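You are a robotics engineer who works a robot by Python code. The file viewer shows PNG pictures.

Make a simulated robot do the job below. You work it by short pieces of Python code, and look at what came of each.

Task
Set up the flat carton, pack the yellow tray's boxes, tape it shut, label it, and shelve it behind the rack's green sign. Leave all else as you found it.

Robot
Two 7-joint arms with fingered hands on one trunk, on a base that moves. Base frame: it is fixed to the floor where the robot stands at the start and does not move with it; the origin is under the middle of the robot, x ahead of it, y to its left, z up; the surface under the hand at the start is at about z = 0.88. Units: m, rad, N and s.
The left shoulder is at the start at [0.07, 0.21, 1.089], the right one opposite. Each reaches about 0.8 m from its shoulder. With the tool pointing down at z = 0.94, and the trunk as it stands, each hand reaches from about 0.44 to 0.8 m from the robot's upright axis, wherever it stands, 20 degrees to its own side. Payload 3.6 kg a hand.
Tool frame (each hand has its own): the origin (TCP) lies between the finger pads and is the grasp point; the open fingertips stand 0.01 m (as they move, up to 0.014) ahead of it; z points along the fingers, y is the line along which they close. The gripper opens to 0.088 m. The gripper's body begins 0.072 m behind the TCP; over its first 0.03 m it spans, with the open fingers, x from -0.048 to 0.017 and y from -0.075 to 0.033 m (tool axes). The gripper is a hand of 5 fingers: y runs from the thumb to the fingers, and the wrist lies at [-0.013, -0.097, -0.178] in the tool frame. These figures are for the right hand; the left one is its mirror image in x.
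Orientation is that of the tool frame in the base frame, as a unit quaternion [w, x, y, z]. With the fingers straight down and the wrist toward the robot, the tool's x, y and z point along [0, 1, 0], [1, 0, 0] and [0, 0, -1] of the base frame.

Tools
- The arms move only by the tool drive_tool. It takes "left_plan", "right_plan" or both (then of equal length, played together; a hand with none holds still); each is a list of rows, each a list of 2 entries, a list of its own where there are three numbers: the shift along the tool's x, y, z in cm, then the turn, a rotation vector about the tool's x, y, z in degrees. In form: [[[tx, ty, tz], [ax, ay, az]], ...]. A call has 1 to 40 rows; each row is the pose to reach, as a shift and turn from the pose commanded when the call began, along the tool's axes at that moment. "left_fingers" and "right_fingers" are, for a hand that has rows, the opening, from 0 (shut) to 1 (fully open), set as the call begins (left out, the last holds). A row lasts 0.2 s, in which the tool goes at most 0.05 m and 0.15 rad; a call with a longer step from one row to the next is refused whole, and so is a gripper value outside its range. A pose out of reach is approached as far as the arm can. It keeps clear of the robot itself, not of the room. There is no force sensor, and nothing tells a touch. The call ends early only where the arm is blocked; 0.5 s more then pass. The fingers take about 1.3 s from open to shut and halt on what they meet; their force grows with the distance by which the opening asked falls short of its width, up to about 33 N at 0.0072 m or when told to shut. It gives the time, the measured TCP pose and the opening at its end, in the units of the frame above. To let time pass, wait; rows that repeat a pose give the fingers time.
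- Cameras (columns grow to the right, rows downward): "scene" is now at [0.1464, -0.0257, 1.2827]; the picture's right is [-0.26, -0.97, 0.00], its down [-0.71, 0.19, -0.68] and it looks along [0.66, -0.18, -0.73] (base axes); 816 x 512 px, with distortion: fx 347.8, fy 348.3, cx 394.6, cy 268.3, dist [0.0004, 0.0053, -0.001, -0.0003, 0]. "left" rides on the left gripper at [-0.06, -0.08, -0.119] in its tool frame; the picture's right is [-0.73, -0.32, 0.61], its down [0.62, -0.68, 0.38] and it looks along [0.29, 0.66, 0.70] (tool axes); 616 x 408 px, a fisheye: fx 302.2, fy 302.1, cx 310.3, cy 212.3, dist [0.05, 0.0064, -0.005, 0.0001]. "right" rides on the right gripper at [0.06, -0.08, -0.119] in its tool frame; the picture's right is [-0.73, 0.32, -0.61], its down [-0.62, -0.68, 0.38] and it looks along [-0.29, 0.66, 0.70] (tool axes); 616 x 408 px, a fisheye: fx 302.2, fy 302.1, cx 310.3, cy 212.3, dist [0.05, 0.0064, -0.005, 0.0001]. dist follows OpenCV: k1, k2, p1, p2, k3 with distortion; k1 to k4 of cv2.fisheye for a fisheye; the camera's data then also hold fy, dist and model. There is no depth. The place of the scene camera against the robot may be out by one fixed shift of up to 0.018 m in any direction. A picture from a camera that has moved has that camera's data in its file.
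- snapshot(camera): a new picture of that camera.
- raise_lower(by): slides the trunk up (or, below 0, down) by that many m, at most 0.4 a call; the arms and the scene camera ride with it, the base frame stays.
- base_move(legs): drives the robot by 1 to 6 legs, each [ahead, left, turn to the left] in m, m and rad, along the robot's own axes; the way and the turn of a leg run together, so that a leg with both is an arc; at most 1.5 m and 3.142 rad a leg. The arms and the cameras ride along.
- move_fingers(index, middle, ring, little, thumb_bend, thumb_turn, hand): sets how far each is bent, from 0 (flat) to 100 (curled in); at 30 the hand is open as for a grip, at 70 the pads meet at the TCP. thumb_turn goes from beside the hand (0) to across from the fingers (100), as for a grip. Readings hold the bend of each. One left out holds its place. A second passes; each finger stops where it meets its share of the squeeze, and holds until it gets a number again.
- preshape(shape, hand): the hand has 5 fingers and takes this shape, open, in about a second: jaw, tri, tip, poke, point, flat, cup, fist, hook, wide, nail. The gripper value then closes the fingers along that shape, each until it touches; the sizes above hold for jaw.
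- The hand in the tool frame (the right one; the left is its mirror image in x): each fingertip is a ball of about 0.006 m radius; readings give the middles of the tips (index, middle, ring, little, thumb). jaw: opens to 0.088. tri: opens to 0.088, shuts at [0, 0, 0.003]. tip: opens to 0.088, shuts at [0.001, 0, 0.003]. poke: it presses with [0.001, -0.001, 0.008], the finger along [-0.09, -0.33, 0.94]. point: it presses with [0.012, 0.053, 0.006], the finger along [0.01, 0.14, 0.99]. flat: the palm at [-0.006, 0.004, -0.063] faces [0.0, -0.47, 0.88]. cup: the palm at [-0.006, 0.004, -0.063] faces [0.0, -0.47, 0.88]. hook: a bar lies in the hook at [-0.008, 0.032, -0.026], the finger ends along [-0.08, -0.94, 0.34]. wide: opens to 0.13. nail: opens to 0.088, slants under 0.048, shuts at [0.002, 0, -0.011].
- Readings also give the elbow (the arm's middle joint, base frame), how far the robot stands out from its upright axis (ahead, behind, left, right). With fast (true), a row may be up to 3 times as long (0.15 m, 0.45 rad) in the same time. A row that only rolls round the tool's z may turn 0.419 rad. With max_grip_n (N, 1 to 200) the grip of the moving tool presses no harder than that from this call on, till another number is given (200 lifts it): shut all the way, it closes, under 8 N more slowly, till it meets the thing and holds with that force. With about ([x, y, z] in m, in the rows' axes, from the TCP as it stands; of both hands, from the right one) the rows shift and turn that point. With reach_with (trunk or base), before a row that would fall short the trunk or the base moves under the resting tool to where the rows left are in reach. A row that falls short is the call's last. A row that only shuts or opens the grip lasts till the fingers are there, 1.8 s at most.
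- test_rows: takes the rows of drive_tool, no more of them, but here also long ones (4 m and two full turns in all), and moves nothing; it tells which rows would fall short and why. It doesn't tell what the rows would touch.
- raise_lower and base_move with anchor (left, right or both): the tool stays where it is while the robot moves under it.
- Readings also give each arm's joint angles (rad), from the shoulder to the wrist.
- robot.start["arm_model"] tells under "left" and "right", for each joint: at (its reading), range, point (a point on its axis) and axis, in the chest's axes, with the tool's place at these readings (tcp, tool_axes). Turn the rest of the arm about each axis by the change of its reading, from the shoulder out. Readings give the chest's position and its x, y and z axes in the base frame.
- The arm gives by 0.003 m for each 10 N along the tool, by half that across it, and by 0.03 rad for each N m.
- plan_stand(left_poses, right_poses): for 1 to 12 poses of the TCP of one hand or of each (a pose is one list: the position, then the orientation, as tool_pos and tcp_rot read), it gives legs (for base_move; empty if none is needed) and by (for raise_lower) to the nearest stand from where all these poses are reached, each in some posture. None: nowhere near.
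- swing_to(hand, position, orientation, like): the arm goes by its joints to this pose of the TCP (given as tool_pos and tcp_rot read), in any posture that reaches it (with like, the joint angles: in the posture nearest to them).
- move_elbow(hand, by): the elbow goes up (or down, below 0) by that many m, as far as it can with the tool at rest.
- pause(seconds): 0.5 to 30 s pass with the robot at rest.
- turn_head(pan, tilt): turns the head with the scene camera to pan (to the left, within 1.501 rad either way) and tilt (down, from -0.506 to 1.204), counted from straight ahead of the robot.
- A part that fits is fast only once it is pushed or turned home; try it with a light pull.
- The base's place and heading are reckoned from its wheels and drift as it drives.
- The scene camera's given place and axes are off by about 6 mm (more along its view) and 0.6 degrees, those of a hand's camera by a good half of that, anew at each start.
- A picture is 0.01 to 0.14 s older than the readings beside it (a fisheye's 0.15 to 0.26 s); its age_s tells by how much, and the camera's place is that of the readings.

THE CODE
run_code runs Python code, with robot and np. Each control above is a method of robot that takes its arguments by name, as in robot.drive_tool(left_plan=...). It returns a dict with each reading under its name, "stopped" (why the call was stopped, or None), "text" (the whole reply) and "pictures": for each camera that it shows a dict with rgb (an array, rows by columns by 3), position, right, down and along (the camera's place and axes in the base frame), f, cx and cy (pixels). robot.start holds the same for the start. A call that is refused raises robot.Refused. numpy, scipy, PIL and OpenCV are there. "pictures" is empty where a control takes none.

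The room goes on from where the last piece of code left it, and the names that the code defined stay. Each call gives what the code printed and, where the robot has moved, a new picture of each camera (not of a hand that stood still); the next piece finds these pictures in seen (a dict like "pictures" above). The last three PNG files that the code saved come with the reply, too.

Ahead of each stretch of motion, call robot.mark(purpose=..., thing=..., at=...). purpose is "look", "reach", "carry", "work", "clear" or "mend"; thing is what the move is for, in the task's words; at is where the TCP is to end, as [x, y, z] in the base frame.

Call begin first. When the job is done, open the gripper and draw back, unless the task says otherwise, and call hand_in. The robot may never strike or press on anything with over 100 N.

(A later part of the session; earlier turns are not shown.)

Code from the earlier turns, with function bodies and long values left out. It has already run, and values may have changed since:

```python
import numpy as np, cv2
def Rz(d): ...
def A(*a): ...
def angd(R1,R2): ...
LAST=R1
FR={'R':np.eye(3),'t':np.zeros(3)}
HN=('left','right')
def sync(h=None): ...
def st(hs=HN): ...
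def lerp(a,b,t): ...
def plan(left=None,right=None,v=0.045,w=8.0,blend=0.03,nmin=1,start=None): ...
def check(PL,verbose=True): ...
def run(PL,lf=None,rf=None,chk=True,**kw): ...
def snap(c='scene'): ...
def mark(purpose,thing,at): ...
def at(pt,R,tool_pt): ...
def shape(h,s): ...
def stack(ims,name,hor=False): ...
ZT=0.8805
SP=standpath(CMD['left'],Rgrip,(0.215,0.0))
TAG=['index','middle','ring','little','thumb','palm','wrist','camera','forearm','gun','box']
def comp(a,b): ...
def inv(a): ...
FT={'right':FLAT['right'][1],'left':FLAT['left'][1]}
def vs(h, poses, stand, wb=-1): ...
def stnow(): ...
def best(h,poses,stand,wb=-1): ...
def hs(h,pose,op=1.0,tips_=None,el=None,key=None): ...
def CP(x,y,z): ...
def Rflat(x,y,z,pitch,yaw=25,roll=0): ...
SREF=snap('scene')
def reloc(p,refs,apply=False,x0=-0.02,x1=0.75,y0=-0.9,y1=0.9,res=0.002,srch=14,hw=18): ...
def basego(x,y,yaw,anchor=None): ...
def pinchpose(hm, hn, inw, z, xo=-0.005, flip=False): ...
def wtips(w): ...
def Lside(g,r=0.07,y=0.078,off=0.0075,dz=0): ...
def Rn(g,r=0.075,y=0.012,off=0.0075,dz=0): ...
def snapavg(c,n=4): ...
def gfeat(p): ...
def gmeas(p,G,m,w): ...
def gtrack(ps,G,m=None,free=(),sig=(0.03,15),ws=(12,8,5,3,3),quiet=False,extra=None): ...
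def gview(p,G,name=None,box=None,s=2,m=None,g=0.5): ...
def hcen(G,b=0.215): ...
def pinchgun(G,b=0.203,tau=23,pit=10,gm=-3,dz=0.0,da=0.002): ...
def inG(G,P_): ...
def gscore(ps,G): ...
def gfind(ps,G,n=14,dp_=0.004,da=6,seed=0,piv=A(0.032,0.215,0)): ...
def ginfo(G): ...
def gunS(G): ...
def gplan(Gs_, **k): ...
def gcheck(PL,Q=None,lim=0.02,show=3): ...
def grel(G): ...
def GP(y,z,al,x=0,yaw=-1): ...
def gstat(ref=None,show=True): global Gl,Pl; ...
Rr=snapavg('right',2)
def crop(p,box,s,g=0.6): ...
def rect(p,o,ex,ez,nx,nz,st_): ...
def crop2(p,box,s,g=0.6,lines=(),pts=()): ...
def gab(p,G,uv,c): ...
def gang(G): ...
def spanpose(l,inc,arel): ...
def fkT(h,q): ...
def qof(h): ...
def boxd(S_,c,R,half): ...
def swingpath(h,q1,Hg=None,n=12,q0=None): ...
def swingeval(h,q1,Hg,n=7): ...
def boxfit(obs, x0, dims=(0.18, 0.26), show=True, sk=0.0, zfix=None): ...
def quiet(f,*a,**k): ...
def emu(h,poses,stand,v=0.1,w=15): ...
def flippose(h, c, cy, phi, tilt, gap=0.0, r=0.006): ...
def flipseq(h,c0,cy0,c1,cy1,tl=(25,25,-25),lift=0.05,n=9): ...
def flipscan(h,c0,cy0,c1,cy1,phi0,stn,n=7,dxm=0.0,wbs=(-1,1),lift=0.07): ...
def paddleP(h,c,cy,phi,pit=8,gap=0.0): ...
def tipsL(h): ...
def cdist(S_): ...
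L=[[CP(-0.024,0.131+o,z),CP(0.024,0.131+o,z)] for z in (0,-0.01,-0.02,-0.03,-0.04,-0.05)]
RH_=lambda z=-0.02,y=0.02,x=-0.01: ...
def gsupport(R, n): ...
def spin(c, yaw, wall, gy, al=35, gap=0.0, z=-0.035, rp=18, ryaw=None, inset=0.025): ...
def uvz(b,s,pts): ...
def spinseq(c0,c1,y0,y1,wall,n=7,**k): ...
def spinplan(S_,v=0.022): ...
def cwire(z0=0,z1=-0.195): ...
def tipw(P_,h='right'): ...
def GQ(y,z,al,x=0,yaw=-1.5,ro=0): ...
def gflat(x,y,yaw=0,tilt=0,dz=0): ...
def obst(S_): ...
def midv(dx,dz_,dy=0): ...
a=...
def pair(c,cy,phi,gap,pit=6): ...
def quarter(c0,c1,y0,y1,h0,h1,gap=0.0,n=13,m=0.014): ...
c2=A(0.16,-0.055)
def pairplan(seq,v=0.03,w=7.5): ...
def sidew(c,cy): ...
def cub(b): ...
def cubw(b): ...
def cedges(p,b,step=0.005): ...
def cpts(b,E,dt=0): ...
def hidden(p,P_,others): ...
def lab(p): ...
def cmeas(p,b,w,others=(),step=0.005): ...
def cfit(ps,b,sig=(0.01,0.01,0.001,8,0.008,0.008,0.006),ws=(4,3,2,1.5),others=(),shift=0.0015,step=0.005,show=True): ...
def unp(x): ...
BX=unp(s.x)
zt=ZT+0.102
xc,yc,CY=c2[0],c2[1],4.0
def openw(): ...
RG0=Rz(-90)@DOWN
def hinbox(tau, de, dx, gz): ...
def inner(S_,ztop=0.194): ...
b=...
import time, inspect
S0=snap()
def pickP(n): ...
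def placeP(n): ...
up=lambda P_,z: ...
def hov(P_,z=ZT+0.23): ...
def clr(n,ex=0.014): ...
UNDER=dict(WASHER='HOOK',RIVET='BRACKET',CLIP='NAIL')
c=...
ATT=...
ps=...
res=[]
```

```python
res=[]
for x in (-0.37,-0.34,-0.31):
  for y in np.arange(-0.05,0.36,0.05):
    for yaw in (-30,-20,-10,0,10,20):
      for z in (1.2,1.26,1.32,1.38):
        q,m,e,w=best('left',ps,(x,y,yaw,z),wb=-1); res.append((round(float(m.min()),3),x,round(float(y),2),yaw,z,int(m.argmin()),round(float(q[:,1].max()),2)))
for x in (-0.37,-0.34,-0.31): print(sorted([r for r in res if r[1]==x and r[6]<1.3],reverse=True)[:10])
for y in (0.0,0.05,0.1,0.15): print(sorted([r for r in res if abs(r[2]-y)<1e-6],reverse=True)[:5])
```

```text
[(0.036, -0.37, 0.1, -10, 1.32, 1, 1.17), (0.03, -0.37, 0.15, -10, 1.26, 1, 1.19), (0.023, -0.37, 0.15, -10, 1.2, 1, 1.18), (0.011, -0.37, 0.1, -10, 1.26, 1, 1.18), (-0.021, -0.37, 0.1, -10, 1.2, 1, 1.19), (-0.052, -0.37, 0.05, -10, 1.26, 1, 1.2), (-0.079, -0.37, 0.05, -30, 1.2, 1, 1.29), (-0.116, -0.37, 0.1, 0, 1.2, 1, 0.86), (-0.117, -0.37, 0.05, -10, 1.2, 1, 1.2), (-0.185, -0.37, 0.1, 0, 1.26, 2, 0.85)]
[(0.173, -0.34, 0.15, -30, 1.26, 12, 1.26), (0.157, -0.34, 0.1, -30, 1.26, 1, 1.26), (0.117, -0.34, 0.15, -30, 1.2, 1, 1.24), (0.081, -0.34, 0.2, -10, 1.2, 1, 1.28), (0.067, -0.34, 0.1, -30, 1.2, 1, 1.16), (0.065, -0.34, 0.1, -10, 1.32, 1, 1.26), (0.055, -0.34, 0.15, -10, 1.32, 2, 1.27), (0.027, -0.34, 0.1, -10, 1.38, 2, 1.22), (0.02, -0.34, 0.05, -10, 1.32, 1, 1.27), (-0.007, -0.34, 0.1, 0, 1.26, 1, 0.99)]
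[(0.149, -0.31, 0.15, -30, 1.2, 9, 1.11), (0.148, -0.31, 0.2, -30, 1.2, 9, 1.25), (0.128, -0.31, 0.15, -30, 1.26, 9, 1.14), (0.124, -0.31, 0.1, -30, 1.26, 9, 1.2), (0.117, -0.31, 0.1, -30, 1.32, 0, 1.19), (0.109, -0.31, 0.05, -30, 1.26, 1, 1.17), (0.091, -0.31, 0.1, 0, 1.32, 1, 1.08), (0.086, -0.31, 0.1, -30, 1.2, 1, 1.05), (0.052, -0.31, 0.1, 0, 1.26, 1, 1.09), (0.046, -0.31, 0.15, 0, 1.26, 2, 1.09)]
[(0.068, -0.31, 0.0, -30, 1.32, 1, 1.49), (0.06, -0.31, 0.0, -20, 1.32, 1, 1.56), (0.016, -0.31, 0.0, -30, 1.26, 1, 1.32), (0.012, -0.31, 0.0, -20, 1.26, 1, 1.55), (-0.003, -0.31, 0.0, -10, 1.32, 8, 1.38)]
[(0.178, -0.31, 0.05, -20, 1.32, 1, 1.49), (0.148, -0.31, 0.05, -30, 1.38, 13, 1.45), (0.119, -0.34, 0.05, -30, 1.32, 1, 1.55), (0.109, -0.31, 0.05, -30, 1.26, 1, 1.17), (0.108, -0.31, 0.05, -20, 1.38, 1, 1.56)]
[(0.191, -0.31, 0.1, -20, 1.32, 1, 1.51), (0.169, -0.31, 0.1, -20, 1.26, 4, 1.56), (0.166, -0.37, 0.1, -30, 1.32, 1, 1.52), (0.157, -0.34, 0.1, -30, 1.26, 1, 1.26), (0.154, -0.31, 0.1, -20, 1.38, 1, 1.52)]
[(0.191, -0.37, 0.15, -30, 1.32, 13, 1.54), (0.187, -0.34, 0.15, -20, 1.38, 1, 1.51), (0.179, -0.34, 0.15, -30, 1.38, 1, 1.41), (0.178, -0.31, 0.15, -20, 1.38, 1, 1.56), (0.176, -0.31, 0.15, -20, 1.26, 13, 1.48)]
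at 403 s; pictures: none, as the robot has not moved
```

```python
def hovT(n,z=0.12):
    P_=pickP(n); return (A(P_[0][0],P_[0][1]-0.0,ZT+z),lerp(P_,(P_[0],RG0),0.6)[1])
ps=[]
for n in ATT: ps+=[pickP(n),up(pickP(n),0.035),hovT(n),placeP(n),hov(placeP(n))]
res=[]
for x in (-0.37,-0.34,-0.31):
  for y in np.arange(0.0,0.31,0.05):
    for yaw in (-30,-20,-15,-10,-5,0,10):
      for z in (1.26,1.32,1.38):
        q,m,e,w=best('left',ps,(x,y,yaw,z),wb=-1); res.append((round(float(m.min()),3),x,round(float(y),2),yaw,z,int(m.argmin()),round(float(q[:,1].max()),2)))
for x in (-0.37,-0.34,-0.31): print(sorted([r for r in res if r[1]==x and r[6]<1.35],reverse=True)[:10])
for y in (0.0,0.05,0.1,0.15): print(sorted([r for r in res if abs(r[2]-y)<1e-6],reverse=True)[:5])
```

```text
[(0.041, -0.37, 0.15, -10, 1.26, 3, 1.31), (0.036, -0.37, 0.1, -5, 1.26, 12, 1.28), (-0.137, -0.37, 0.05, -10, 1.26, 12, 1.22), (-0.185, -0.37, 0.1, 0, 1.26, 3, 1.1), (-0.273, -0.37, 0.1, -5, 1.32, 3, 1.24), (-0.386, -0.37, 0.05, -5, 1.26, 12, 1.25), (-0.409, -0.37, 0.15, -5, 1.26, 3, 1.26), (-0.514, -0.37, 0.1, -10, 1.38, 3, 1.33), (-0.644, -0.37, 0.05, -5, 1.32, 12, 1.24), (-0.68, -0.37, 0.05, 0, 1.26, 12, 1.12)]
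[(0.177, -0.34, 0.1, -30, 1.26, 12, 1.26), (0.173, -0.34, 0.15, -30, 1.26, 15, 1.34), (0.073, -0.34, 0.1, 0, 1.26, 1, 1.24), (0.071, -0.34, 0.1, -5, 1.26, 1, 1.33), (0.052, -0.34, 0.05, -30, 1.26, 12, 1.33), (-0.118, -0.34, 0.05, 0, 1.26, 12, 1.2), (-0.128, -0.34, 0.1, 0, 1.32, 3, 1.2), (-0.28, -0.34, 0.15, 0, 1.26, 3, 1.21), (-0.313, -0.34, 0.05, 0, 1.32, 12, 1.2), (-0.385, -0.34, 0.1, -5, 1.38, 3, 1.29)]
[(0.165, -0.31, 0.1, 0, 1.32, 1, 1.33), (0.153, -0.31, 0.15, -5, 1.26, 1, 1.32), (0.145, -0.31, 0.2, -30, 1.26, 5, 1.34), (0.139, -0.31, 0.1, -30, 1.26, 20, 1.2), (0.132, -0.31, 0.15, -30, 1.26, 15, 1.21), (0.121, -0.31, 0.05, -30, 1.26, 12, 1.23), (0.117, -0.31, 0.1, -30, 1.32, 0, 1.32), (0.095, -0.31, 0.1, 0, 1.26, 1, 1.27), (0.076, -0.31, 0.05, 0, 1.32, 12, 1.29), (0.017, -0.31, 0.05, 0, 1.26, 1, 1.33)]
[(-0.023, -0.31, 0.0, -20, 1.32, 12, 1.55), (-0.037, -0.31, 0.0, -15, 1.32, 12, 1.48), (-0.044, -0.31, 0.0, -30, 1.32, 12, 1.55), (-0.054, -0.31, 0.0, -15, 1.26, 12, 1.54), (-0.061, -0.31, 0.0, -20, 1.26, 12, 1.55)]
[(0.149, -0.31, 0.05, -30, 1.38, 7, 1.49), (0.136, -0.31, 0.05, -15, 1.38, 2, 1.46), (0.121, -0.31, 0.05, -30, 1.26, 12, 1.23), (0.11, -0.31, 0.05, -5, 1.32, 2, 1.45), (0.11, -0.31, 0.05, -10, 1.32, 1, 1.46)]
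[(0.265, -0.31, 0.1, -10, 1.38, 1, 1.52), (0.23, -0.34, 0.1, -15, 1.38, 0, 1.56), (0.192, -0.31, 0.1, -15, 1.38, 2, 1.55), (0.177, -0.34, 0.1, -30, 1.26, 12, 1.26), (0.165, -0.31, 0.1, 0, 1.32, 1, 1.33)]
[(0.283, -0.31, 0.15, -15, 1.38, 2, 1.47), (0.206, -0.34, 0.15, -20, 1.38, 2, 1.53), (0.182, -0.31, 0.15, -10, 1.32, 2, 1.46), (0.173, -0.31, 0.15, -20, 1.32, 7, 1.55), (0.173, -0.34, 0.15, -30, 1.26, 15, 1.34)]
at 403 s; pictures: none, as the robot has not moved
```

```python
ST1=(-0.31,0.12,-10,1.38)
def tipP(h,y,z,pit,phi=0,x=0.0):
    # flat hand, fingers down; fingertip ball at carton (x, +-y, z)
    s=1 if h=='right' else -1
    R=paddleP(h,CP(0,0,0),CY,phi,pit,0)[1]; return at(CP(x,-s*y,z),R,FT[h])
print(FT)
for h in HN:
  for phi in (0,15,30):
    pp=[tipP(h,0.15,0.07,15,phi),tipP(h,0.08,0.05,10,phi),tipP(h,0.065,0.0,0,phi),tipP(h,0.1,-0.06,-10,phi)]
    for wb in (1,-1):
        q,m,e,w=best(h,pp,ST1,wb=wb); print(h,phi,wb,m,q[0],q[-1])
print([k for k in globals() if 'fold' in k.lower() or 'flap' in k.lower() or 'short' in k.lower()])
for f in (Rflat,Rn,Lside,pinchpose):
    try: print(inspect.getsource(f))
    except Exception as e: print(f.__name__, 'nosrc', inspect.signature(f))
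```

```text
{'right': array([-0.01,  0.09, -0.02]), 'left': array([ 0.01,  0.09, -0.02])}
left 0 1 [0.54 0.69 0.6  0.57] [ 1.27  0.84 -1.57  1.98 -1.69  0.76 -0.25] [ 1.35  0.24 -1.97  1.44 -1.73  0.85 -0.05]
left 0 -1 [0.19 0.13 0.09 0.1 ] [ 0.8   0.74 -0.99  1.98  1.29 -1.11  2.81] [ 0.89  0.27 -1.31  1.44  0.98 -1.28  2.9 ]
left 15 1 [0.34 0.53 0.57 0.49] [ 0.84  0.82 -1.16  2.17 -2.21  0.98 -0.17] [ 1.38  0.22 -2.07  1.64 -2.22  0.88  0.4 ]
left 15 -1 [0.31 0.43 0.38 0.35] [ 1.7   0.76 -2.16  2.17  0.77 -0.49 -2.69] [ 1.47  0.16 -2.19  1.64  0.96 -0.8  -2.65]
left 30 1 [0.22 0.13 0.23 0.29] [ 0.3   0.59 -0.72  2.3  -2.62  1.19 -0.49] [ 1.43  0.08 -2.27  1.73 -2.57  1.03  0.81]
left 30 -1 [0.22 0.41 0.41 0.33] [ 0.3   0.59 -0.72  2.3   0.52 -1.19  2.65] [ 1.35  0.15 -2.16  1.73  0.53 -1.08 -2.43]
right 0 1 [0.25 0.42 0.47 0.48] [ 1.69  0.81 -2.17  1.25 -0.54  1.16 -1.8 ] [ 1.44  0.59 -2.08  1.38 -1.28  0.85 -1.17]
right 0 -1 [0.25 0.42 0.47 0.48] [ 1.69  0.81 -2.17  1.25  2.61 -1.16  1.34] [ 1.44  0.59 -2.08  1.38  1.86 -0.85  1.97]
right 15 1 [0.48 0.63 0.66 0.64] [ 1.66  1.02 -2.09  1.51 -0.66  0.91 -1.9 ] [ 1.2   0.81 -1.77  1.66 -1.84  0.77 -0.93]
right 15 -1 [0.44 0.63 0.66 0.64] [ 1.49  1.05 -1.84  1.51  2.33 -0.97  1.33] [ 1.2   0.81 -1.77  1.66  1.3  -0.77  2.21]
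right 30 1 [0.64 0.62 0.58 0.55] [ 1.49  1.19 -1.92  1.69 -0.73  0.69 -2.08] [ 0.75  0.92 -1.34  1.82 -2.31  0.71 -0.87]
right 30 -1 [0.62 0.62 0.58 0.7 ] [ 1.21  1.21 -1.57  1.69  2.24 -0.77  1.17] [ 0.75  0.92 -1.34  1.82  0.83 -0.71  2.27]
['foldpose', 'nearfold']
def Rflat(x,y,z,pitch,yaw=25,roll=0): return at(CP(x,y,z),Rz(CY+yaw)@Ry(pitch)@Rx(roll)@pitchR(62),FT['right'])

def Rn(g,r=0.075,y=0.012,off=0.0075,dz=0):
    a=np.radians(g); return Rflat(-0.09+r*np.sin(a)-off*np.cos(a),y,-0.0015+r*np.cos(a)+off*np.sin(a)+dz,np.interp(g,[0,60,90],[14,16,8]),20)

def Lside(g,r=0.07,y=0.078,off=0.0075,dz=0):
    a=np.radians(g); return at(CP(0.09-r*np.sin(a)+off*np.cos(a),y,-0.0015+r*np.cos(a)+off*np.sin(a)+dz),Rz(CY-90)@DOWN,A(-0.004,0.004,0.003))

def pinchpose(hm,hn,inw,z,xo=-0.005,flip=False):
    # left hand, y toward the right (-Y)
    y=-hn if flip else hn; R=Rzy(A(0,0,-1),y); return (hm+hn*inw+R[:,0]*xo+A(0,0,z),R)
at 403 s; pictures: none, as the robot has not moved
```

```python
ATT['HOOK']=(-0.055,25,9,-0.006); ATT['WASHER']=(-0.053,23,9,-0.006)
print(clr('HOOK'),clr('WASHER'))
def bodyrel(P_,stand):
    s0=stnow(); return comp(comp((A(s0[0],s0[1],s0[3]),Rz(s0[2])),inv((A(stand[0],stand[1],stand[3]),Rz(stand[2])))),P_)
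def seqn(n): return [hovT(n,0.14),pickP(n),up(pickP(n),0.035),(A(0.15,0.3,ZT+0.22),lerp(pickP(n),placeP(n),0.5)[1]),hov(placeP(n)),placeP(n)]
for stand in [(-0.31,0.12,-10,1.38),(-0.31,0.15,-20,1.38),(-0.29,0.1,-10,1.38),(-0.33,0.2,-20,1.3)]:
    print(stand,[ (n,emu('left',seqn(n),stand,v=0.15,w=25)) for n in ATT])
```

```text
(0.00543068407886101, 'camera', 0) (0.006852983751931722, 'camera', 0)
(-0.31, 0.12, -10, 1.38) [('HOOK', (True, '13 rows: every row is in reach\n')), ('BRACKET', (True, '13 rows: every row is in reach\n')), ('NAIL', (True, '14 rows: every row is in reach\n')), ('WASHER', (True, '13 rows: every row is in reach\n')), ('RIVET', (True, '13 rows: every row is in reach\n')), ('CLIP', (True, '13 rows: every row is in reach\n'))]
(-0.31, 0.15, -20, 1.38) [('HOOK', (True, '13 rows: every row is in reach\n')), ('BRACKET', (True, '13 rows: every row is in reach\n')), ('NAIL', (True, '13 rows: every row is in reach\n')), ('WASHER', (True, '12 rows: every row is in reach\n')), ('RIVET', (True, '12 rows: every row is in reach\n')), ('CLIP', (True, '13 rows: every row is in reach\n'))]
(-0.29, 0.1, -10, 1.38) [('HOOK', (True, '13 rows: every row is in reach\n')), ('BRACKET', (True, '13 rows: every row is in reach\n')), ('NAIL', (True, '14 rows: every row is in reach\n')), ('WASHER', (True, '13 rows: every row is in reach\n')), ('RIVET', (True, '13 rows: every row is in reach\n')), ('CLIP', (True, '13 rows: every row is in reach\n'))]
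(-0.33, 0.2, -20, 1.3) [('HOOK', (True, '13 rows: every row is in reach\n')), ('BRACKET', (True, '13 rows: every row is in reach\n')), ('NAIL', (True, '13 rows: every row is in reach\n')), ('WASHER', (True, '12 rows: every row is in reach\n')), ('RIVET', (True, '12 rows: every row is in reach\n')), ('CLIP', (True, '13 rows: every row is in reach\n'))]
at 403 s; pictures: scene
```

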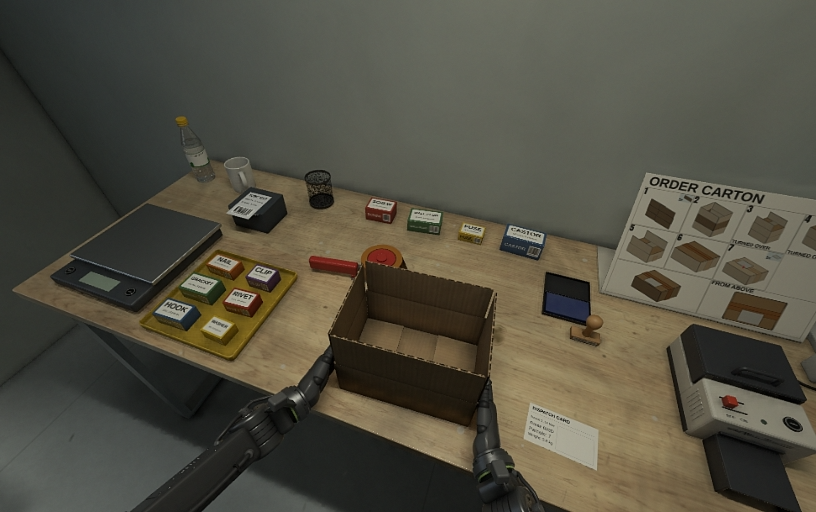

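```python
ST1=(-0.31,0.12,-12,1.38)
for n in ('HOOK','BRACKET','NAIL'):
    P_=placeP(n); Q,M,E,W=vs('left',[P_],ST1,wb=1)
    print(n,'wrist',W[0])
    for k in range(0,31,2):
        if M[0,k]>-0.05:
            S_=hs('left',P_,tips_=wtips(BX[n][5]+0.014),el=E[0,k]); d=inner(S_); l=(S_[:,:3]-A(xc,yc,ZT))@Rz(CY)
            fa=[i for i in range(len(S_)) if TAG[int(S_[i,4])] in('forearm','arm')]
            print('  ',k,E[0,k],round(M[0,k],2),Q[0,k],round(float(d.min()),3),TAG[int(S_[d.argmin(),4])], np.round(d[fa].min(),3) if fa else None)
print(TAG)
```

```text
HOOK wrist [0.19 0.01 1.07]
   8 [-0.02  0.21  1.16] -0.02 [ 0.65 -0.15 -0.68  0.76 -2.19  1.31  2.38] -0.025 forearm -0.025
   10 [-0.    0.22  1.16] 0.09 [ 0.72 -0.08 -0.93  0.76 -1.95  1.21  2.44] -0.023 forearm -0.023
   12 [0.02 0.23 1.18] 0.21 [ 0.81 -0.03 -1.18  0.76 -1.7   1.11  2.47] -0.021 forearm -0.021
   14 [0.03 0.23 1.2 ] 0.33 [ 0.91 -0.01 -1.44  0.76 -1.44  1.01  2.47] -0.016 forearm -0.016
   16 [0.05 0.23 1.21] 0.4 [ 1.01 -0.01 -1.7   0.76 -1.16  0.9   2.43] -0.012 forearm -0.012
   18 [0.05 0.22 1.23] 0.37 [ 1.11 -0.03 -1.96  0.76 -0.86  0.81  2.36] -0.007 forearm -0.007
   20 [0.06 0.21 1.25] 0.32 [ 1.19 -0.08 -2.22  0.76 -0.52  0.75  2.24] -0.005 forearm -0.005
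   22 [0.06 0.19 1.27] 0.1 [ 1.27 -0.15 -2.47  0.76 -0.14  0.71  2.09] -0.002 forearm -0.002
BRACKET wrist [0.19 0.   1.1 ]
   8 [-0.02  0.21  1.16] -0.01 [ 0.66 -0.15 -0.69  0.85 -2.46  1.2   2.39] -0.004 forearm -0.004
   10 [0.   0.22 1.17] 0.12 [ 0.74 -0.07 -0.94  0.85 -2.25  1.12  2.48] -0.003 forearm -0.003
   12 [0.02 0.23 1.18] 0.26 [ 0.83 -0.02 -1.19  0.85 -2.03  1.02  2.55] 0.0 forearm 0.0
   14 [0.04 0.24 1.2 ] 0.39 [ 0.94  0.01 -1.44  0.85 -1.8   0.91  2.6 ] 0.005 forearm 0.005
   16 [0.05 0.23 1.23] 0.38 [ 1.05  0.01 -1.7   0.85 -1.56  0.79  2.62] 0.011 forearm 0.011
   18 [0.06 0.22 1.25] 0.38 [ 1.16 -0.02 -1.96  0.85 -1.29  0.67  2.59] 0.013 camera 0.014
   20 [0.07 0.21 1.27] 0.33 [ 1.26 -0.07 -2.21  0.85 -0.96  0.57  2.51] 0.013 camera 0.017
   22 [0.07 0.19 1.29] 0.11 [ 1.34 -0.15 -2.45  0.85 -0.56  0.49  2.34] 0.013 camera 0.02
NAIL wrist [0.16 0.02 1.09]
   10 [-0.01  0.25  1.15] -0.03 [ 0.65 -0.01 -0.94  1.02 -2.57  0.9   2.53] -0.016 forearm -0.016
   12 [0.01 0.26 1.17] 0.14 [ 0.76  0.06 -1.19  1.02 -2.43  0.82  2.67] -0.011 forearm -0.011
   14 [0.04 0.26 1.19] 0.19 [ 0.89  0.09 -1.44  1.02 -2.29  0.72  2.81] -0.008 forearm -0.008
   16 [0.06 0.26 1.22] 0.05 [ 1.02  0.09 -1.7   1.02 -2.15  0.61  2.95] -0.005 forearm -0.005
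   22 [0.08 0.2  1.3 ] 0.07 [ 1.36 -0.1  -2.45  1.02 -1.79  0.22 -2.94] 0.005 little 0.006
['index', 'middle', 'ring', 'little', 'thumb', 'palm', 'wrist', 'camera', 'forearm', 'gun', 'box']
at 403 s; pictures: none, as the robot has not moved
```

```python
YS=dict(HOOK=-0.015,BRACKET=-0.013,NAIL=-0.015,WASHER=-0.008,RIVET=-0.005,CLIP=-0.006)
def placeP(n):
    b=BX[n]; s,tau,de,dx=ATT[n]; z=ZT+0.0065+(BX[UNDER[n]][6] if n in UNDER else 0)
    return comp((A(xc,yc,z)+Rz(CY)@A(s,YS[n],0),Rz(CY)),hinbox(tau,de,dx,b[6]/2+0.002))
S_=hs('left',placeP('HOOK'),tips_=wtips(0.09),el=A(0.05,0.22,1.23)); print(S_[S_[:,4]>=6])
def facl(W,E,r=0.036):
    t=np.linspace(0.05,0.7,14); P=W[None,None,:]+t[None,:,None]*(E[:,None,:]-W); S=np.c_[P.reshape(-1,3),np.full(P.shape[0]*14,r)]
    return inner(S).reshape(-1,14).min(1)
pk=[pickP(n) for n in ATT]+[hovT(n) for n in ATT]; pl=[placeP(n) for n in ATT]
res=[]
for x in (-0.31,-0.28,-0.25,-0.22):
  for y in np.arange(-0.1,0.21,0.05):
    for yaw in (-30,-20,-10,0,10,20,30):
        stand=(x,y,yaw,1.39); m=best('left',pk,stand,wb=1)[1].min()
        if m<0.05: continue
        Q,M,E,W=vs('left',pl,stand,wb=-1); cs=[]
        for i in range(6):
            ok=M[i]>0.2
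            cs.append(np.median(facl(W[i],E[i][ok])) if ok.any() else -1)
        res.append((round(float(min(cs)),3),round(float(m),2),x,round(float(y),2),yaw))
for x in (-0.31,-0.28,-0.25,-0.22): print(sorted([r for r in res if r[2]==x],reverse=True)[:8])
```

```text
[[ 0.16 -0.04  1.    0.03  6.  ]
 [ 0.16 -0.03  1.02  0.03  6.  ]
 [ 0.17 -0.02  1.03  0.04  6.  ]
 [ 0.18 -0.01  1.05  0.04  6.  ]
 [ 0.19 -0.    1.07  0.05  6.  ]
 [ 0.09 -0.01  1.06  0.02  7.  ]
 [ 0.12 -0.02  1.05  0.01  7.  ]
 [ 0.17  0.03  1.09  0.04  8.  ]
 [ 0.15  0.05  1.11  0.04  8.  ]
 [ 0.14  0.08  1.13  0.04  8.  ]
 [ 0.12  0.11  1.15  0.04  8.  ]
 [ 0.1   0.14  1.17  0.04  8.  ]
 [ 0.08  0.16  1.19  0.04  8.  ]
 [ 0.07  0.19  1.21  0.06  8.  ]
 [ 0.05  0.22  1.23  0.06  8.  ]]
[(0.005, 0.27, -0.31, 0.1, -10), (0.005, 0.18, -0.31, 0.1, -20), (0.003, 0.19, -0.31, 0.15, -20), (0.002, 0.19, -0.31, 0.2, -30), (0.0, 0.18, -0.31, 0.05, -30), (0.0, 0.14, -0.31, 0.05, -20), (-0.001, 0.22, -0.31, 0.1, -30), (-0.002, 0.17, -0.31, 0.15, -30)]
[(0.005, 0.22, -0.28, 0.05, -10), (0.004, 0.31, -0.28, 0.1, -10), (0.002, 0.21, -0.28, 0.2, -30), (0.002, 0.17, -0.28, 0.15, -20), (0.001, 0.19, -0.28, 0.1, -20), (-0.0, 0.16, -0.28, 0.05, -20), (-0.001, 0.19, -0.28, 0.1, -30), (-0.002, 0.2, -0.28, 0.15, -30)]
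[(0.005, 0.22, -0.25, 0.05, 0), (0.005, 0.18, -0.25, 0.1, -10), (0.004, 0.13, -0.25, 0.05, -10), (0.003, 0.18, -0.25, 0.2, -30), (0.002, 0.24, -0.25, 0.15, -10), (0.002, 0.2, -0.25, 0.15, -20), (0.002, 0.16, -0.25, 0.2, -20), (-0.0, 0.14, -0.25, 0.0, -30)]
[(0.006, 0.2, -0.22, 0.2, -30), (0.006, 0.16, -0.22, 0.0, 0), (0.004, 0.26, -0.22, 0.05, 0), (0.004, 0.18, -0.22, 0.15, -20), (0.003, 0.22, -0.22, 0.2, -20), (0.003, 0.18, -0.22, 0.1, -10), (0.002, 0.19, -0.22, 0.15, -10), (0.0, 0.37, -0.22, 0.1, 0)]
at 403 s; pictures: none, as the robot has not moved
```

```python
ST1=(-0.29,0.09,-10,1.38)
a1,b1=pair(A(*c2,ZT+0.0605),4,85,0.008); a2,b2=pair(A(c2[0]-0.005,c2[1],ZT+0.07),4,85,0.035)
aE=bodyrel(hovT('HOOK',0.15),ST1); bE=bodyrel(tipP('right',0.215,0.10,15,15),ST1)
print(aE[0],bE[0],tipw(bE))
aM=(A(-0.0,0.15,1.03),lerp(a2,aE,0.35)[1]); bM=(A(0.09,-0.27,1.04),lerp(b2,bE,0.35)[1])
P1=pairplan([(a1,b1)],v=0.006); P2=plan(left=[a2,aM,aE],right=[b2,bM,bE],start={'left':a1,'right':b1})
PL={h:P1[h]+P2[h] for h in HN}; print(len(PL['left'])); check(PL)
for h in HN:
    print(h,[cdist(hs(h,P_))[0] for P_ in PL[h][::2]])
print(angd(a2[1],aE[1]),angd(b2[1],bE[1]))
```

```text
[-0.16  0.33  1.03] [ 0.2  -0.31  1.17] [ 0.22 -0.34  1.08]
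20
20 rows: every row is in reach
left [-0.039, -0.03, 0.011, 0.043, 0.079, 0.112, 0.15, 0.191, 0.235, 0.274]
right [-0.039, -0.03, 0.006, 0.04, 0.075, 0.097, 0.115, 0.135, 0.158, 0.179]
120.43314308058159 75.57497788667443
at 403 s; pictures: scene
```

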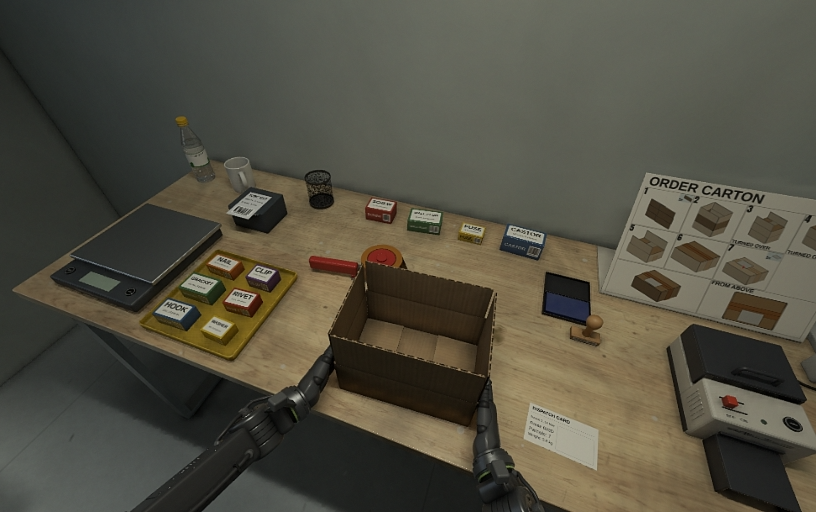

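```python
mark('clear','carton',aE[0]); run(PL)
mark('reach','HOOK box',hovT('HOOK',0.15)[0]); shape('left','wide'); basego(*ST1[:3]); st()
S=snap(); print(reloc(S,[SREF,S0],apply=False))
```

```text
stand [-0.29  0.1  -9.88  1.38]
left p [0.07 0.5  1.03] err mm [0. 0. 0.] deg [0. 0. 0.] w 0.1296 bend [13.0, 15.0, 12.0, 0.0, 0.0, 100.0] 
   q [-0.133, 1.702, -0.6, 1.609, -0.719, 1.052, 1.323] elbow [-0.11  0.59  1.4 ]
right p [ 0.16 -0.23  1.16] err mm [0. 0. 0.] deg [0. 0. 0.] w 0.0805 bend [0.0, 0.0, 0.0, 1.0, 70.0, 0.0] 
   q [1.309, 1.162, -1.504, 1.539, 2.208, -1.147, 1.382] elbow [-0.16 -0.41  1.34]
chest [-0.29  0.1   1.38] t 411.9
reloc n 981 inl 311 d mm [-0.4 -3.6] deg -0.29 rms 1.35 span [ 0.01 -0.68] [0.69 0.84]
[-0.   -0.   -0.29]
at 412 s; pictures: scene, right, left
```

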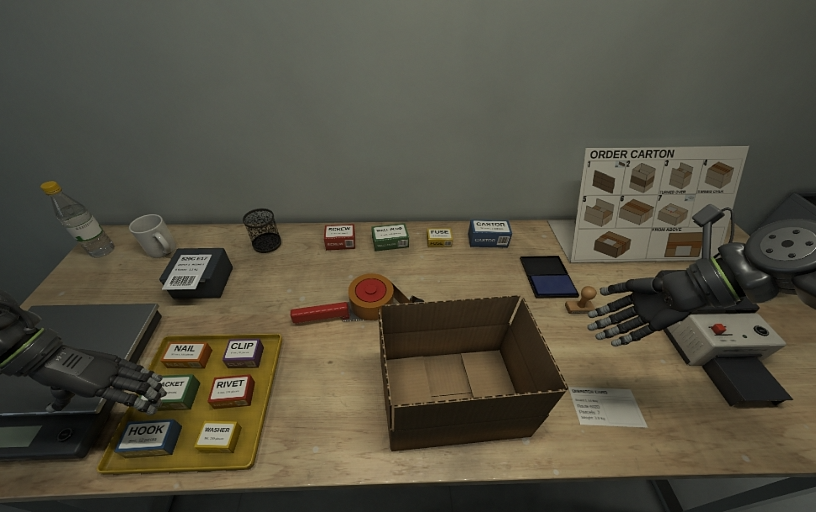

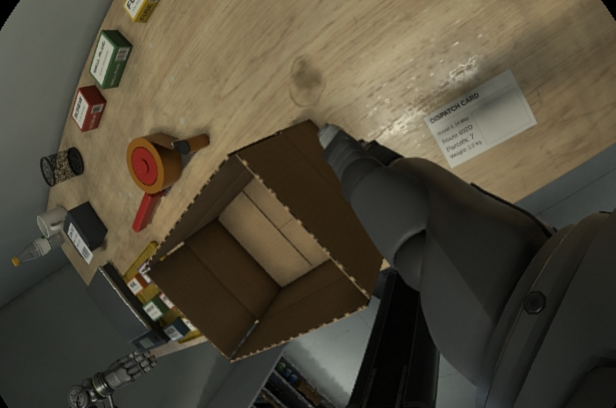

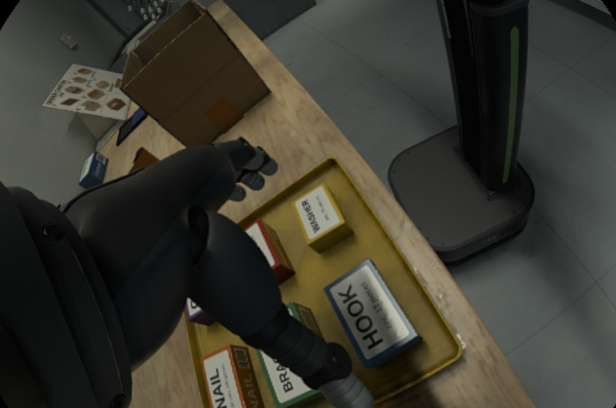

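```python
L=snap('left'); Rr=snap('right'); SP=snapavg() if 'snapavg' in globals() else snap()
lines=[]
for n in BX: lines+=list(cubw(BX[n]))
a=crop2(L,(180,150,480,408),4,0.7,lines); b=crop2(SP,(90,320,300,480),6,0.7,lines)
stack([a,b],'a.png',hor=True)
c=crop2(SP,(360,280,580,460),6,0.6,cwire(-0.102,0.09)); d=crop2(Rr,(130,110,400,370),4,0.6,cwire(-0.102,0.09)); stack([c,d],'b.png',hor=True)
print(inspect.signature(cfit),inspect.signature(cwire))
```

```text
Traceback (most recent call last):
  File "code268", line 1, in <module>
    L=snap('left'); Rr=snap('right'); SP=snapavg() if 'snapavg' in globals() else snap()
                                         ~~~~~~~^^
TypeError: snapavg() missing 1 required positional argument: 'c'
at 412 s; pictures: none, as the robot has not moved
```

```python
L=snapavg('left'); Rr=snapavg('right'); SP=snapavg('scene')
lines=[]
for n in BX: lines+=list(cubw(BX[n]))
a=crop2(L,(180,150,480,408),3,0.7,lines); b=crop2(SP,(90,320,300,480),5,0.7,lines)
stack([a,b],'a.png',hor=True)
c=crop2(SP,(360,280,580,460),5,0.6,cwire(-0.102,0.09)); d=crop2(Rr,(130,110,400,370),3,0.6,cwire(-0.102,0.09)); stack([c,d],'b.png',hor=True)
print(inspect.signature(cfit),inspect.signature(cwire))
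```

```text
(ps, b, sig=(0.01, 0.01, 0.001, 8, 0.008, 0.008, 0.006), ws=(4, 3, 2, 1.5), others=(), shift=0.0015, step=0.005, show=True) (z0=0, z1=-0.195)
at 412 s; pictures: a.png, b.png
```

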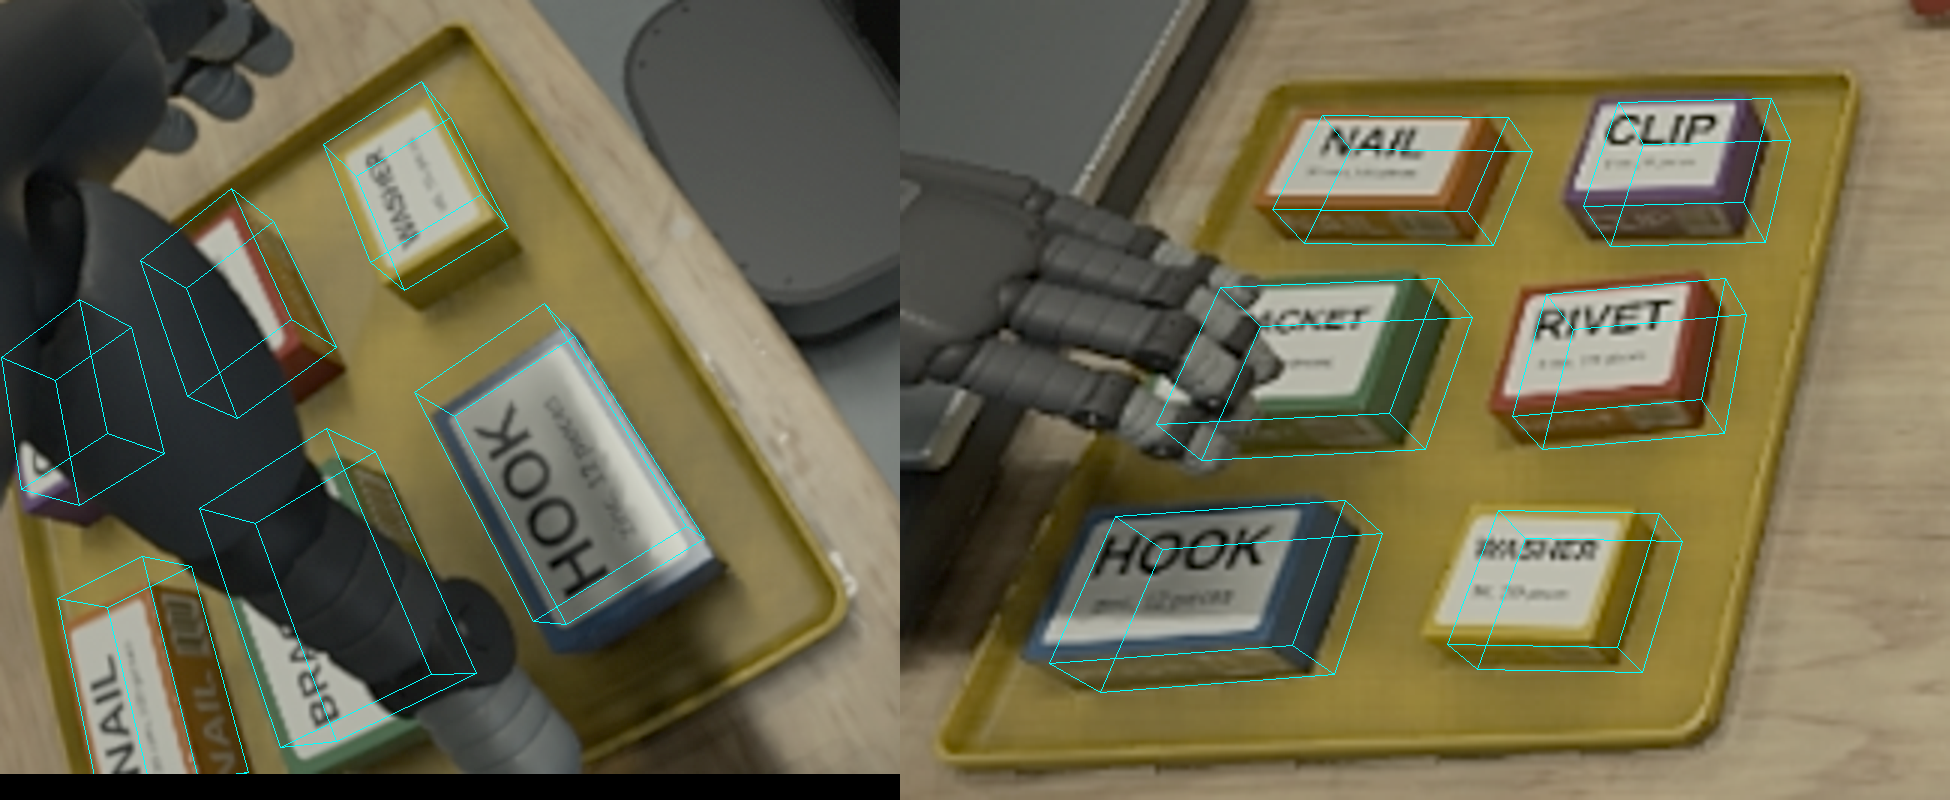

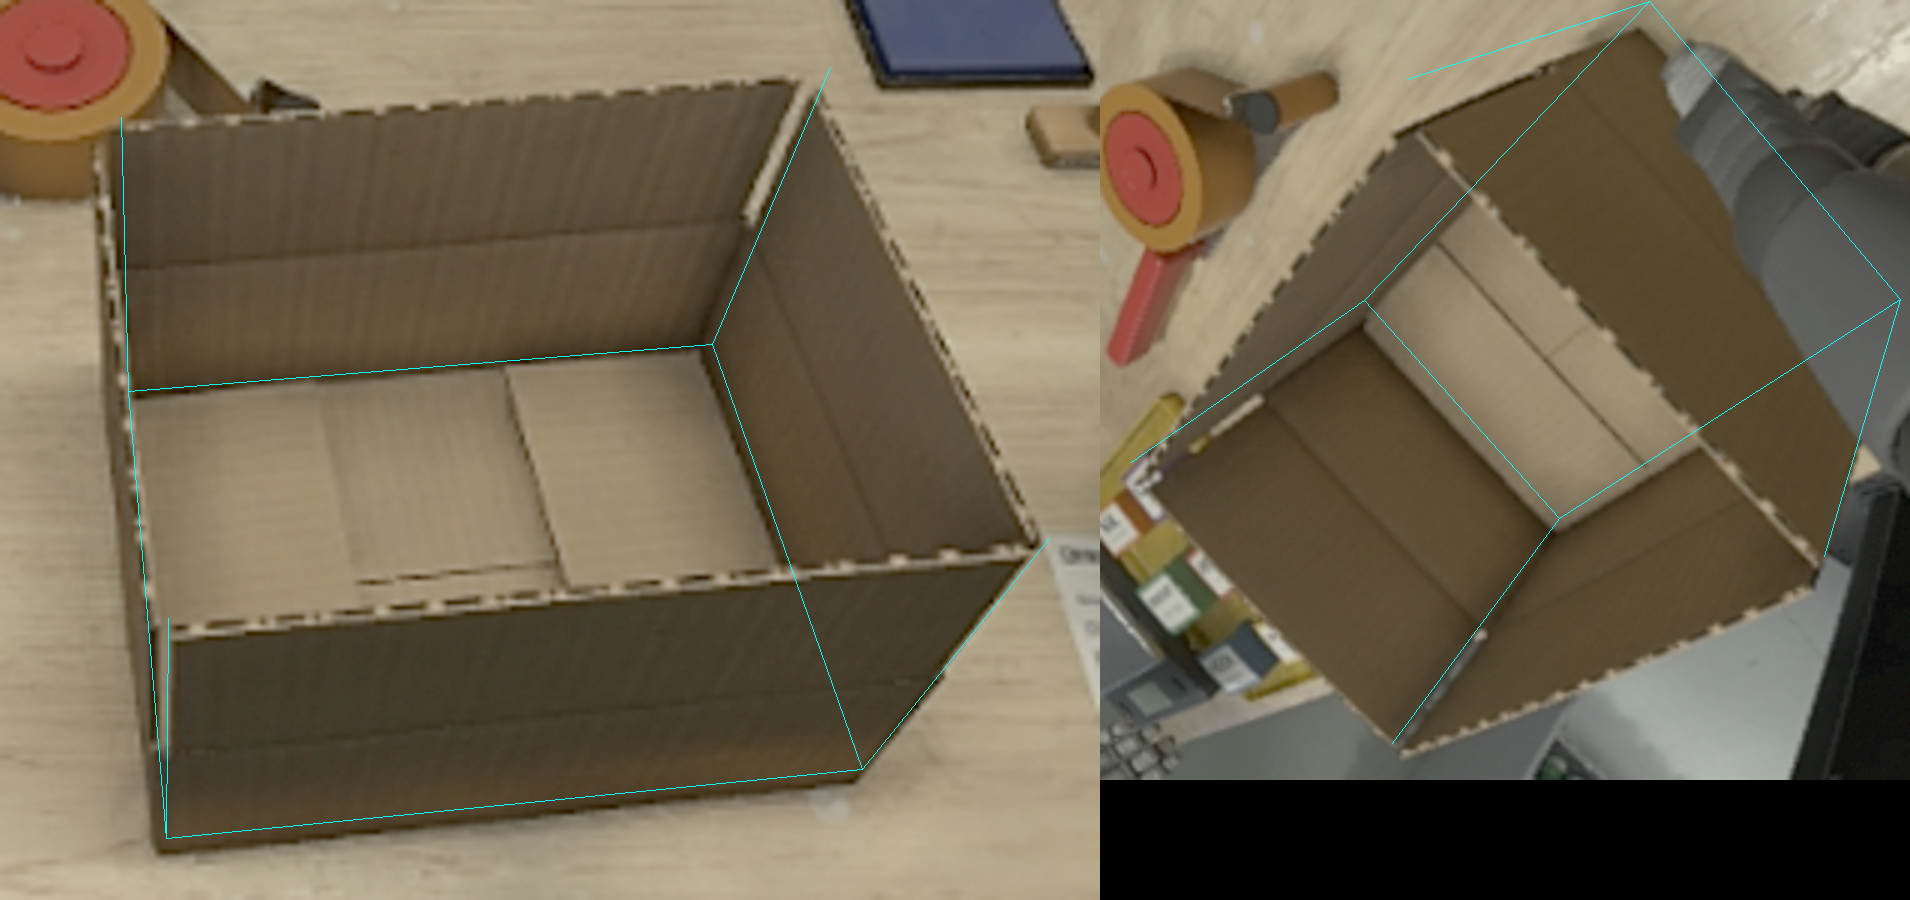

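```python
reloc(SP,[SREF,S0],apply=True)
for h in HN: sync(h)
L=snapavg('left'); Rr=snapavg('right'); SP=snapavg('scene')
np.set_printoptions(precision=4,suppress=True,linewidth=170)
u=uvz((360,280),5,[(157,853),(856,781),(165,632),(1036,551),(112,126),(800,79),(944,678),(152,746)])
zz=ZT+0.191
obs=[(SP,s,np.array(v)) for s,v in zip([(-1,1,ZT),(-1,-1,ZT),(-0.98,0.99,zz),(-0.98,-0.99,zz),(0.98,0.99,zz),(0.98,-0.99,zz),(-1,-1,zt),(-1,1,zt)],u)]
x_=boxfit(obs,(xc,yc,CY),dims=(0.18,0.26))
u=uvz((130,110),3,[(540,28),(305,132),(718,583),(303,757),(28,478)])
x2=boxfit([(Rr,s,np.array(v)) for s,v in zip([(1,-1,ZT),(0.98,-0.99,zz),(-0.98,-0.99,zz),(-0.98,0.99,zz),(0.98,0.99,zz)],u)],(xc,yc,CY))
for n in BX:
    try:
        r=cfit([SP,L] if n in('HOOK','WASHER') else [SP],BX[n]+A(0,0.003,0,0,0,0,0),sig=(0.01,0.01,0.0005,3,0.0015,0.0015,0.001)); print(n,r)
    except Exception as e: print(n,e)
```

```text
reloc n 984 inl 312 d mm [-0.4 -3.6] deg -0.29 rms 1.35 span [ 0.01 -0.68] [0.69 0.84]
[ 0.1537 -0.0534  3.5701  1.6505] res [ 0.7 -0.7 -0.7  0.3 -0.1 -1.3 -1.2 -0.4 -1.   2.5  1.6  2.2 -0.8 -0.8  1.7  0.2  0.8]
[ 0.1521 -0.0522  3.4321  2.0959] res [ 1.5  1.5  1.2  1.2 -1.3 -3.4 -2.6 -3.5  4.4  1.7  1. ]
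n [84] med 0.21 [ 0.2483  0.5001  0.8848 -1.6773  0.0428  0.0777  0.0287] shift mm [[0.0, 0.0, -0.0]]
NAIL [ 0.2483  0.5001  0.8848 -1.6773  0.0428  0.0777  0.0287]
n [81] med 0.12 [ 0.2487  0.3786  0.8848 -0.4261  0.049   0.0591  0.0383] shift mm [[0.1, -0.0, 0.0]]
CLIP [ 0.2487  0.3786  0.8848 -0.4261  0.049   0.0591  0.0383]
n [94] med 0.29 [0.1639 0.5029 0.8848 0.8436 0.0538 0.0886 0.0325] shift mm [[0.0, 0.1, 0.0]]
BRACKET [0.1639 0.5029 0.8848 0.8436 0.0538 0.0886 0.0325]
n [84] med 0.14 [0.1639 0.38   0.8848 3.4068 0.048  0.0679 0.0294] shift mm [[0.0, 0.0, -0.1]]
RIVET [0.1639 0.38   0.8848 3.4068 0.048  0.0679 0.0294]
n [92, 87] med 0.18 [0.0803 0.4984 0.8848 1.9988 0.0497 0.0782 0.0357] shift mm [[0.2, 2.6, 0.5], [-0.2, -0.5, -10.5]]
HOOK [0.0803 0.4984 0.8848 1.9988 0.0497 0.0782 0.0357]
n [72, 68] med 0.14 [ 0.077   0.3802  0.8848 -2.962   0.0415  0.0583  0.0281] shift mm [[1.8, -0.4, -0.1], [-0.7, 2.7, -0.1]]
WASHER [ 0.077   0.3802  0.8848 -2.962   0.0415  0.0583  0.0281]
at 412 s; pictures: none, as the robot has not moved
```

```python
xc,yc,CY=0.153,-0.053,3.5
for n in BX: BX[n]=BX[n]+A(0.0018,0.004,0,-0.4,0,0,0)
lines=[]
for n in BX: lines+=list(cubw(BX[n]))
a=crop2(L,(180,150,480,408),3,0.7,lines); b=crop2(SP,(90,320,300,480),5,0.7,lines)
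stack([a,b],'a.png',hor=True)
print(LAST['left_fingertips'],tipsL('left'))
n='HOOK'; P_=pickP(n)
PL=plan(left=[up(P_,0.05),P_],v=0.03); check(PL)
T_=wtips(BX[n][5]+0.02); print((P_[0]+T_@P_[1].T-BX[n][:3])@Rz(BX[n][3]))
T_=wtips(BX[n][5]); print((P_[0]+T_@P_[1].T-BX[n][:3])@Rz(BX[n][3]))
for n in ATT: print(n,emu('left',seqn(n),stnow(),v=0.15,w=25))
```

```text
[[-0.0055, 0.0703, -0.0136], [0.0085, 0.0709, -0.0114], [0.0233, 0.0716, -0.0139], [0.0375, 0.0649, -0.0309], [0.0002, -0.0699, -0.0131]] [[-0.0055  0.0703 -0.0136]
 [ 0.0085  0.0709 -0.0114]
 [ 0.0233  0.0716 -0.0139]
 [ 0.0375  0.0649 -0.0309]
 [ 0.0002 -0.0699 -0.0131]]
6 rows: every row is in reach
[[-0.0135 -0.0548  0.0151]
 [ 0.0003 -0.0553  0.0084]
 [ 0.014  -0.0555  0.0058]
 [ 0.0348 -0.0555  0.0147]
 [-0.0008  0.0553  0.0296]]
[[-0.0144 -0.0445  0.0129]
 [-0.0008 -0.0449  0.0064]
 [ 0.0129 -0.0451  0.0037]
 [ 0.0327 -0.0458  0.0114]
 [-0.0032  0.0461  0.0244]]
HOOK (True, '9 rows: every row is in reach\n')
BRACKET (True, '9 rows: every row is in reach\n')
NAIL (True, '10 rows: every row is in reach\n')
WASHER (True, '9 rows: every row is in reach\n')
RIVET (True, '9 rows: every row is in reach\n')
CLIP (True, '9 rows: every row is in reach\n')
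at 412 s; pictures: scene, a.png
```

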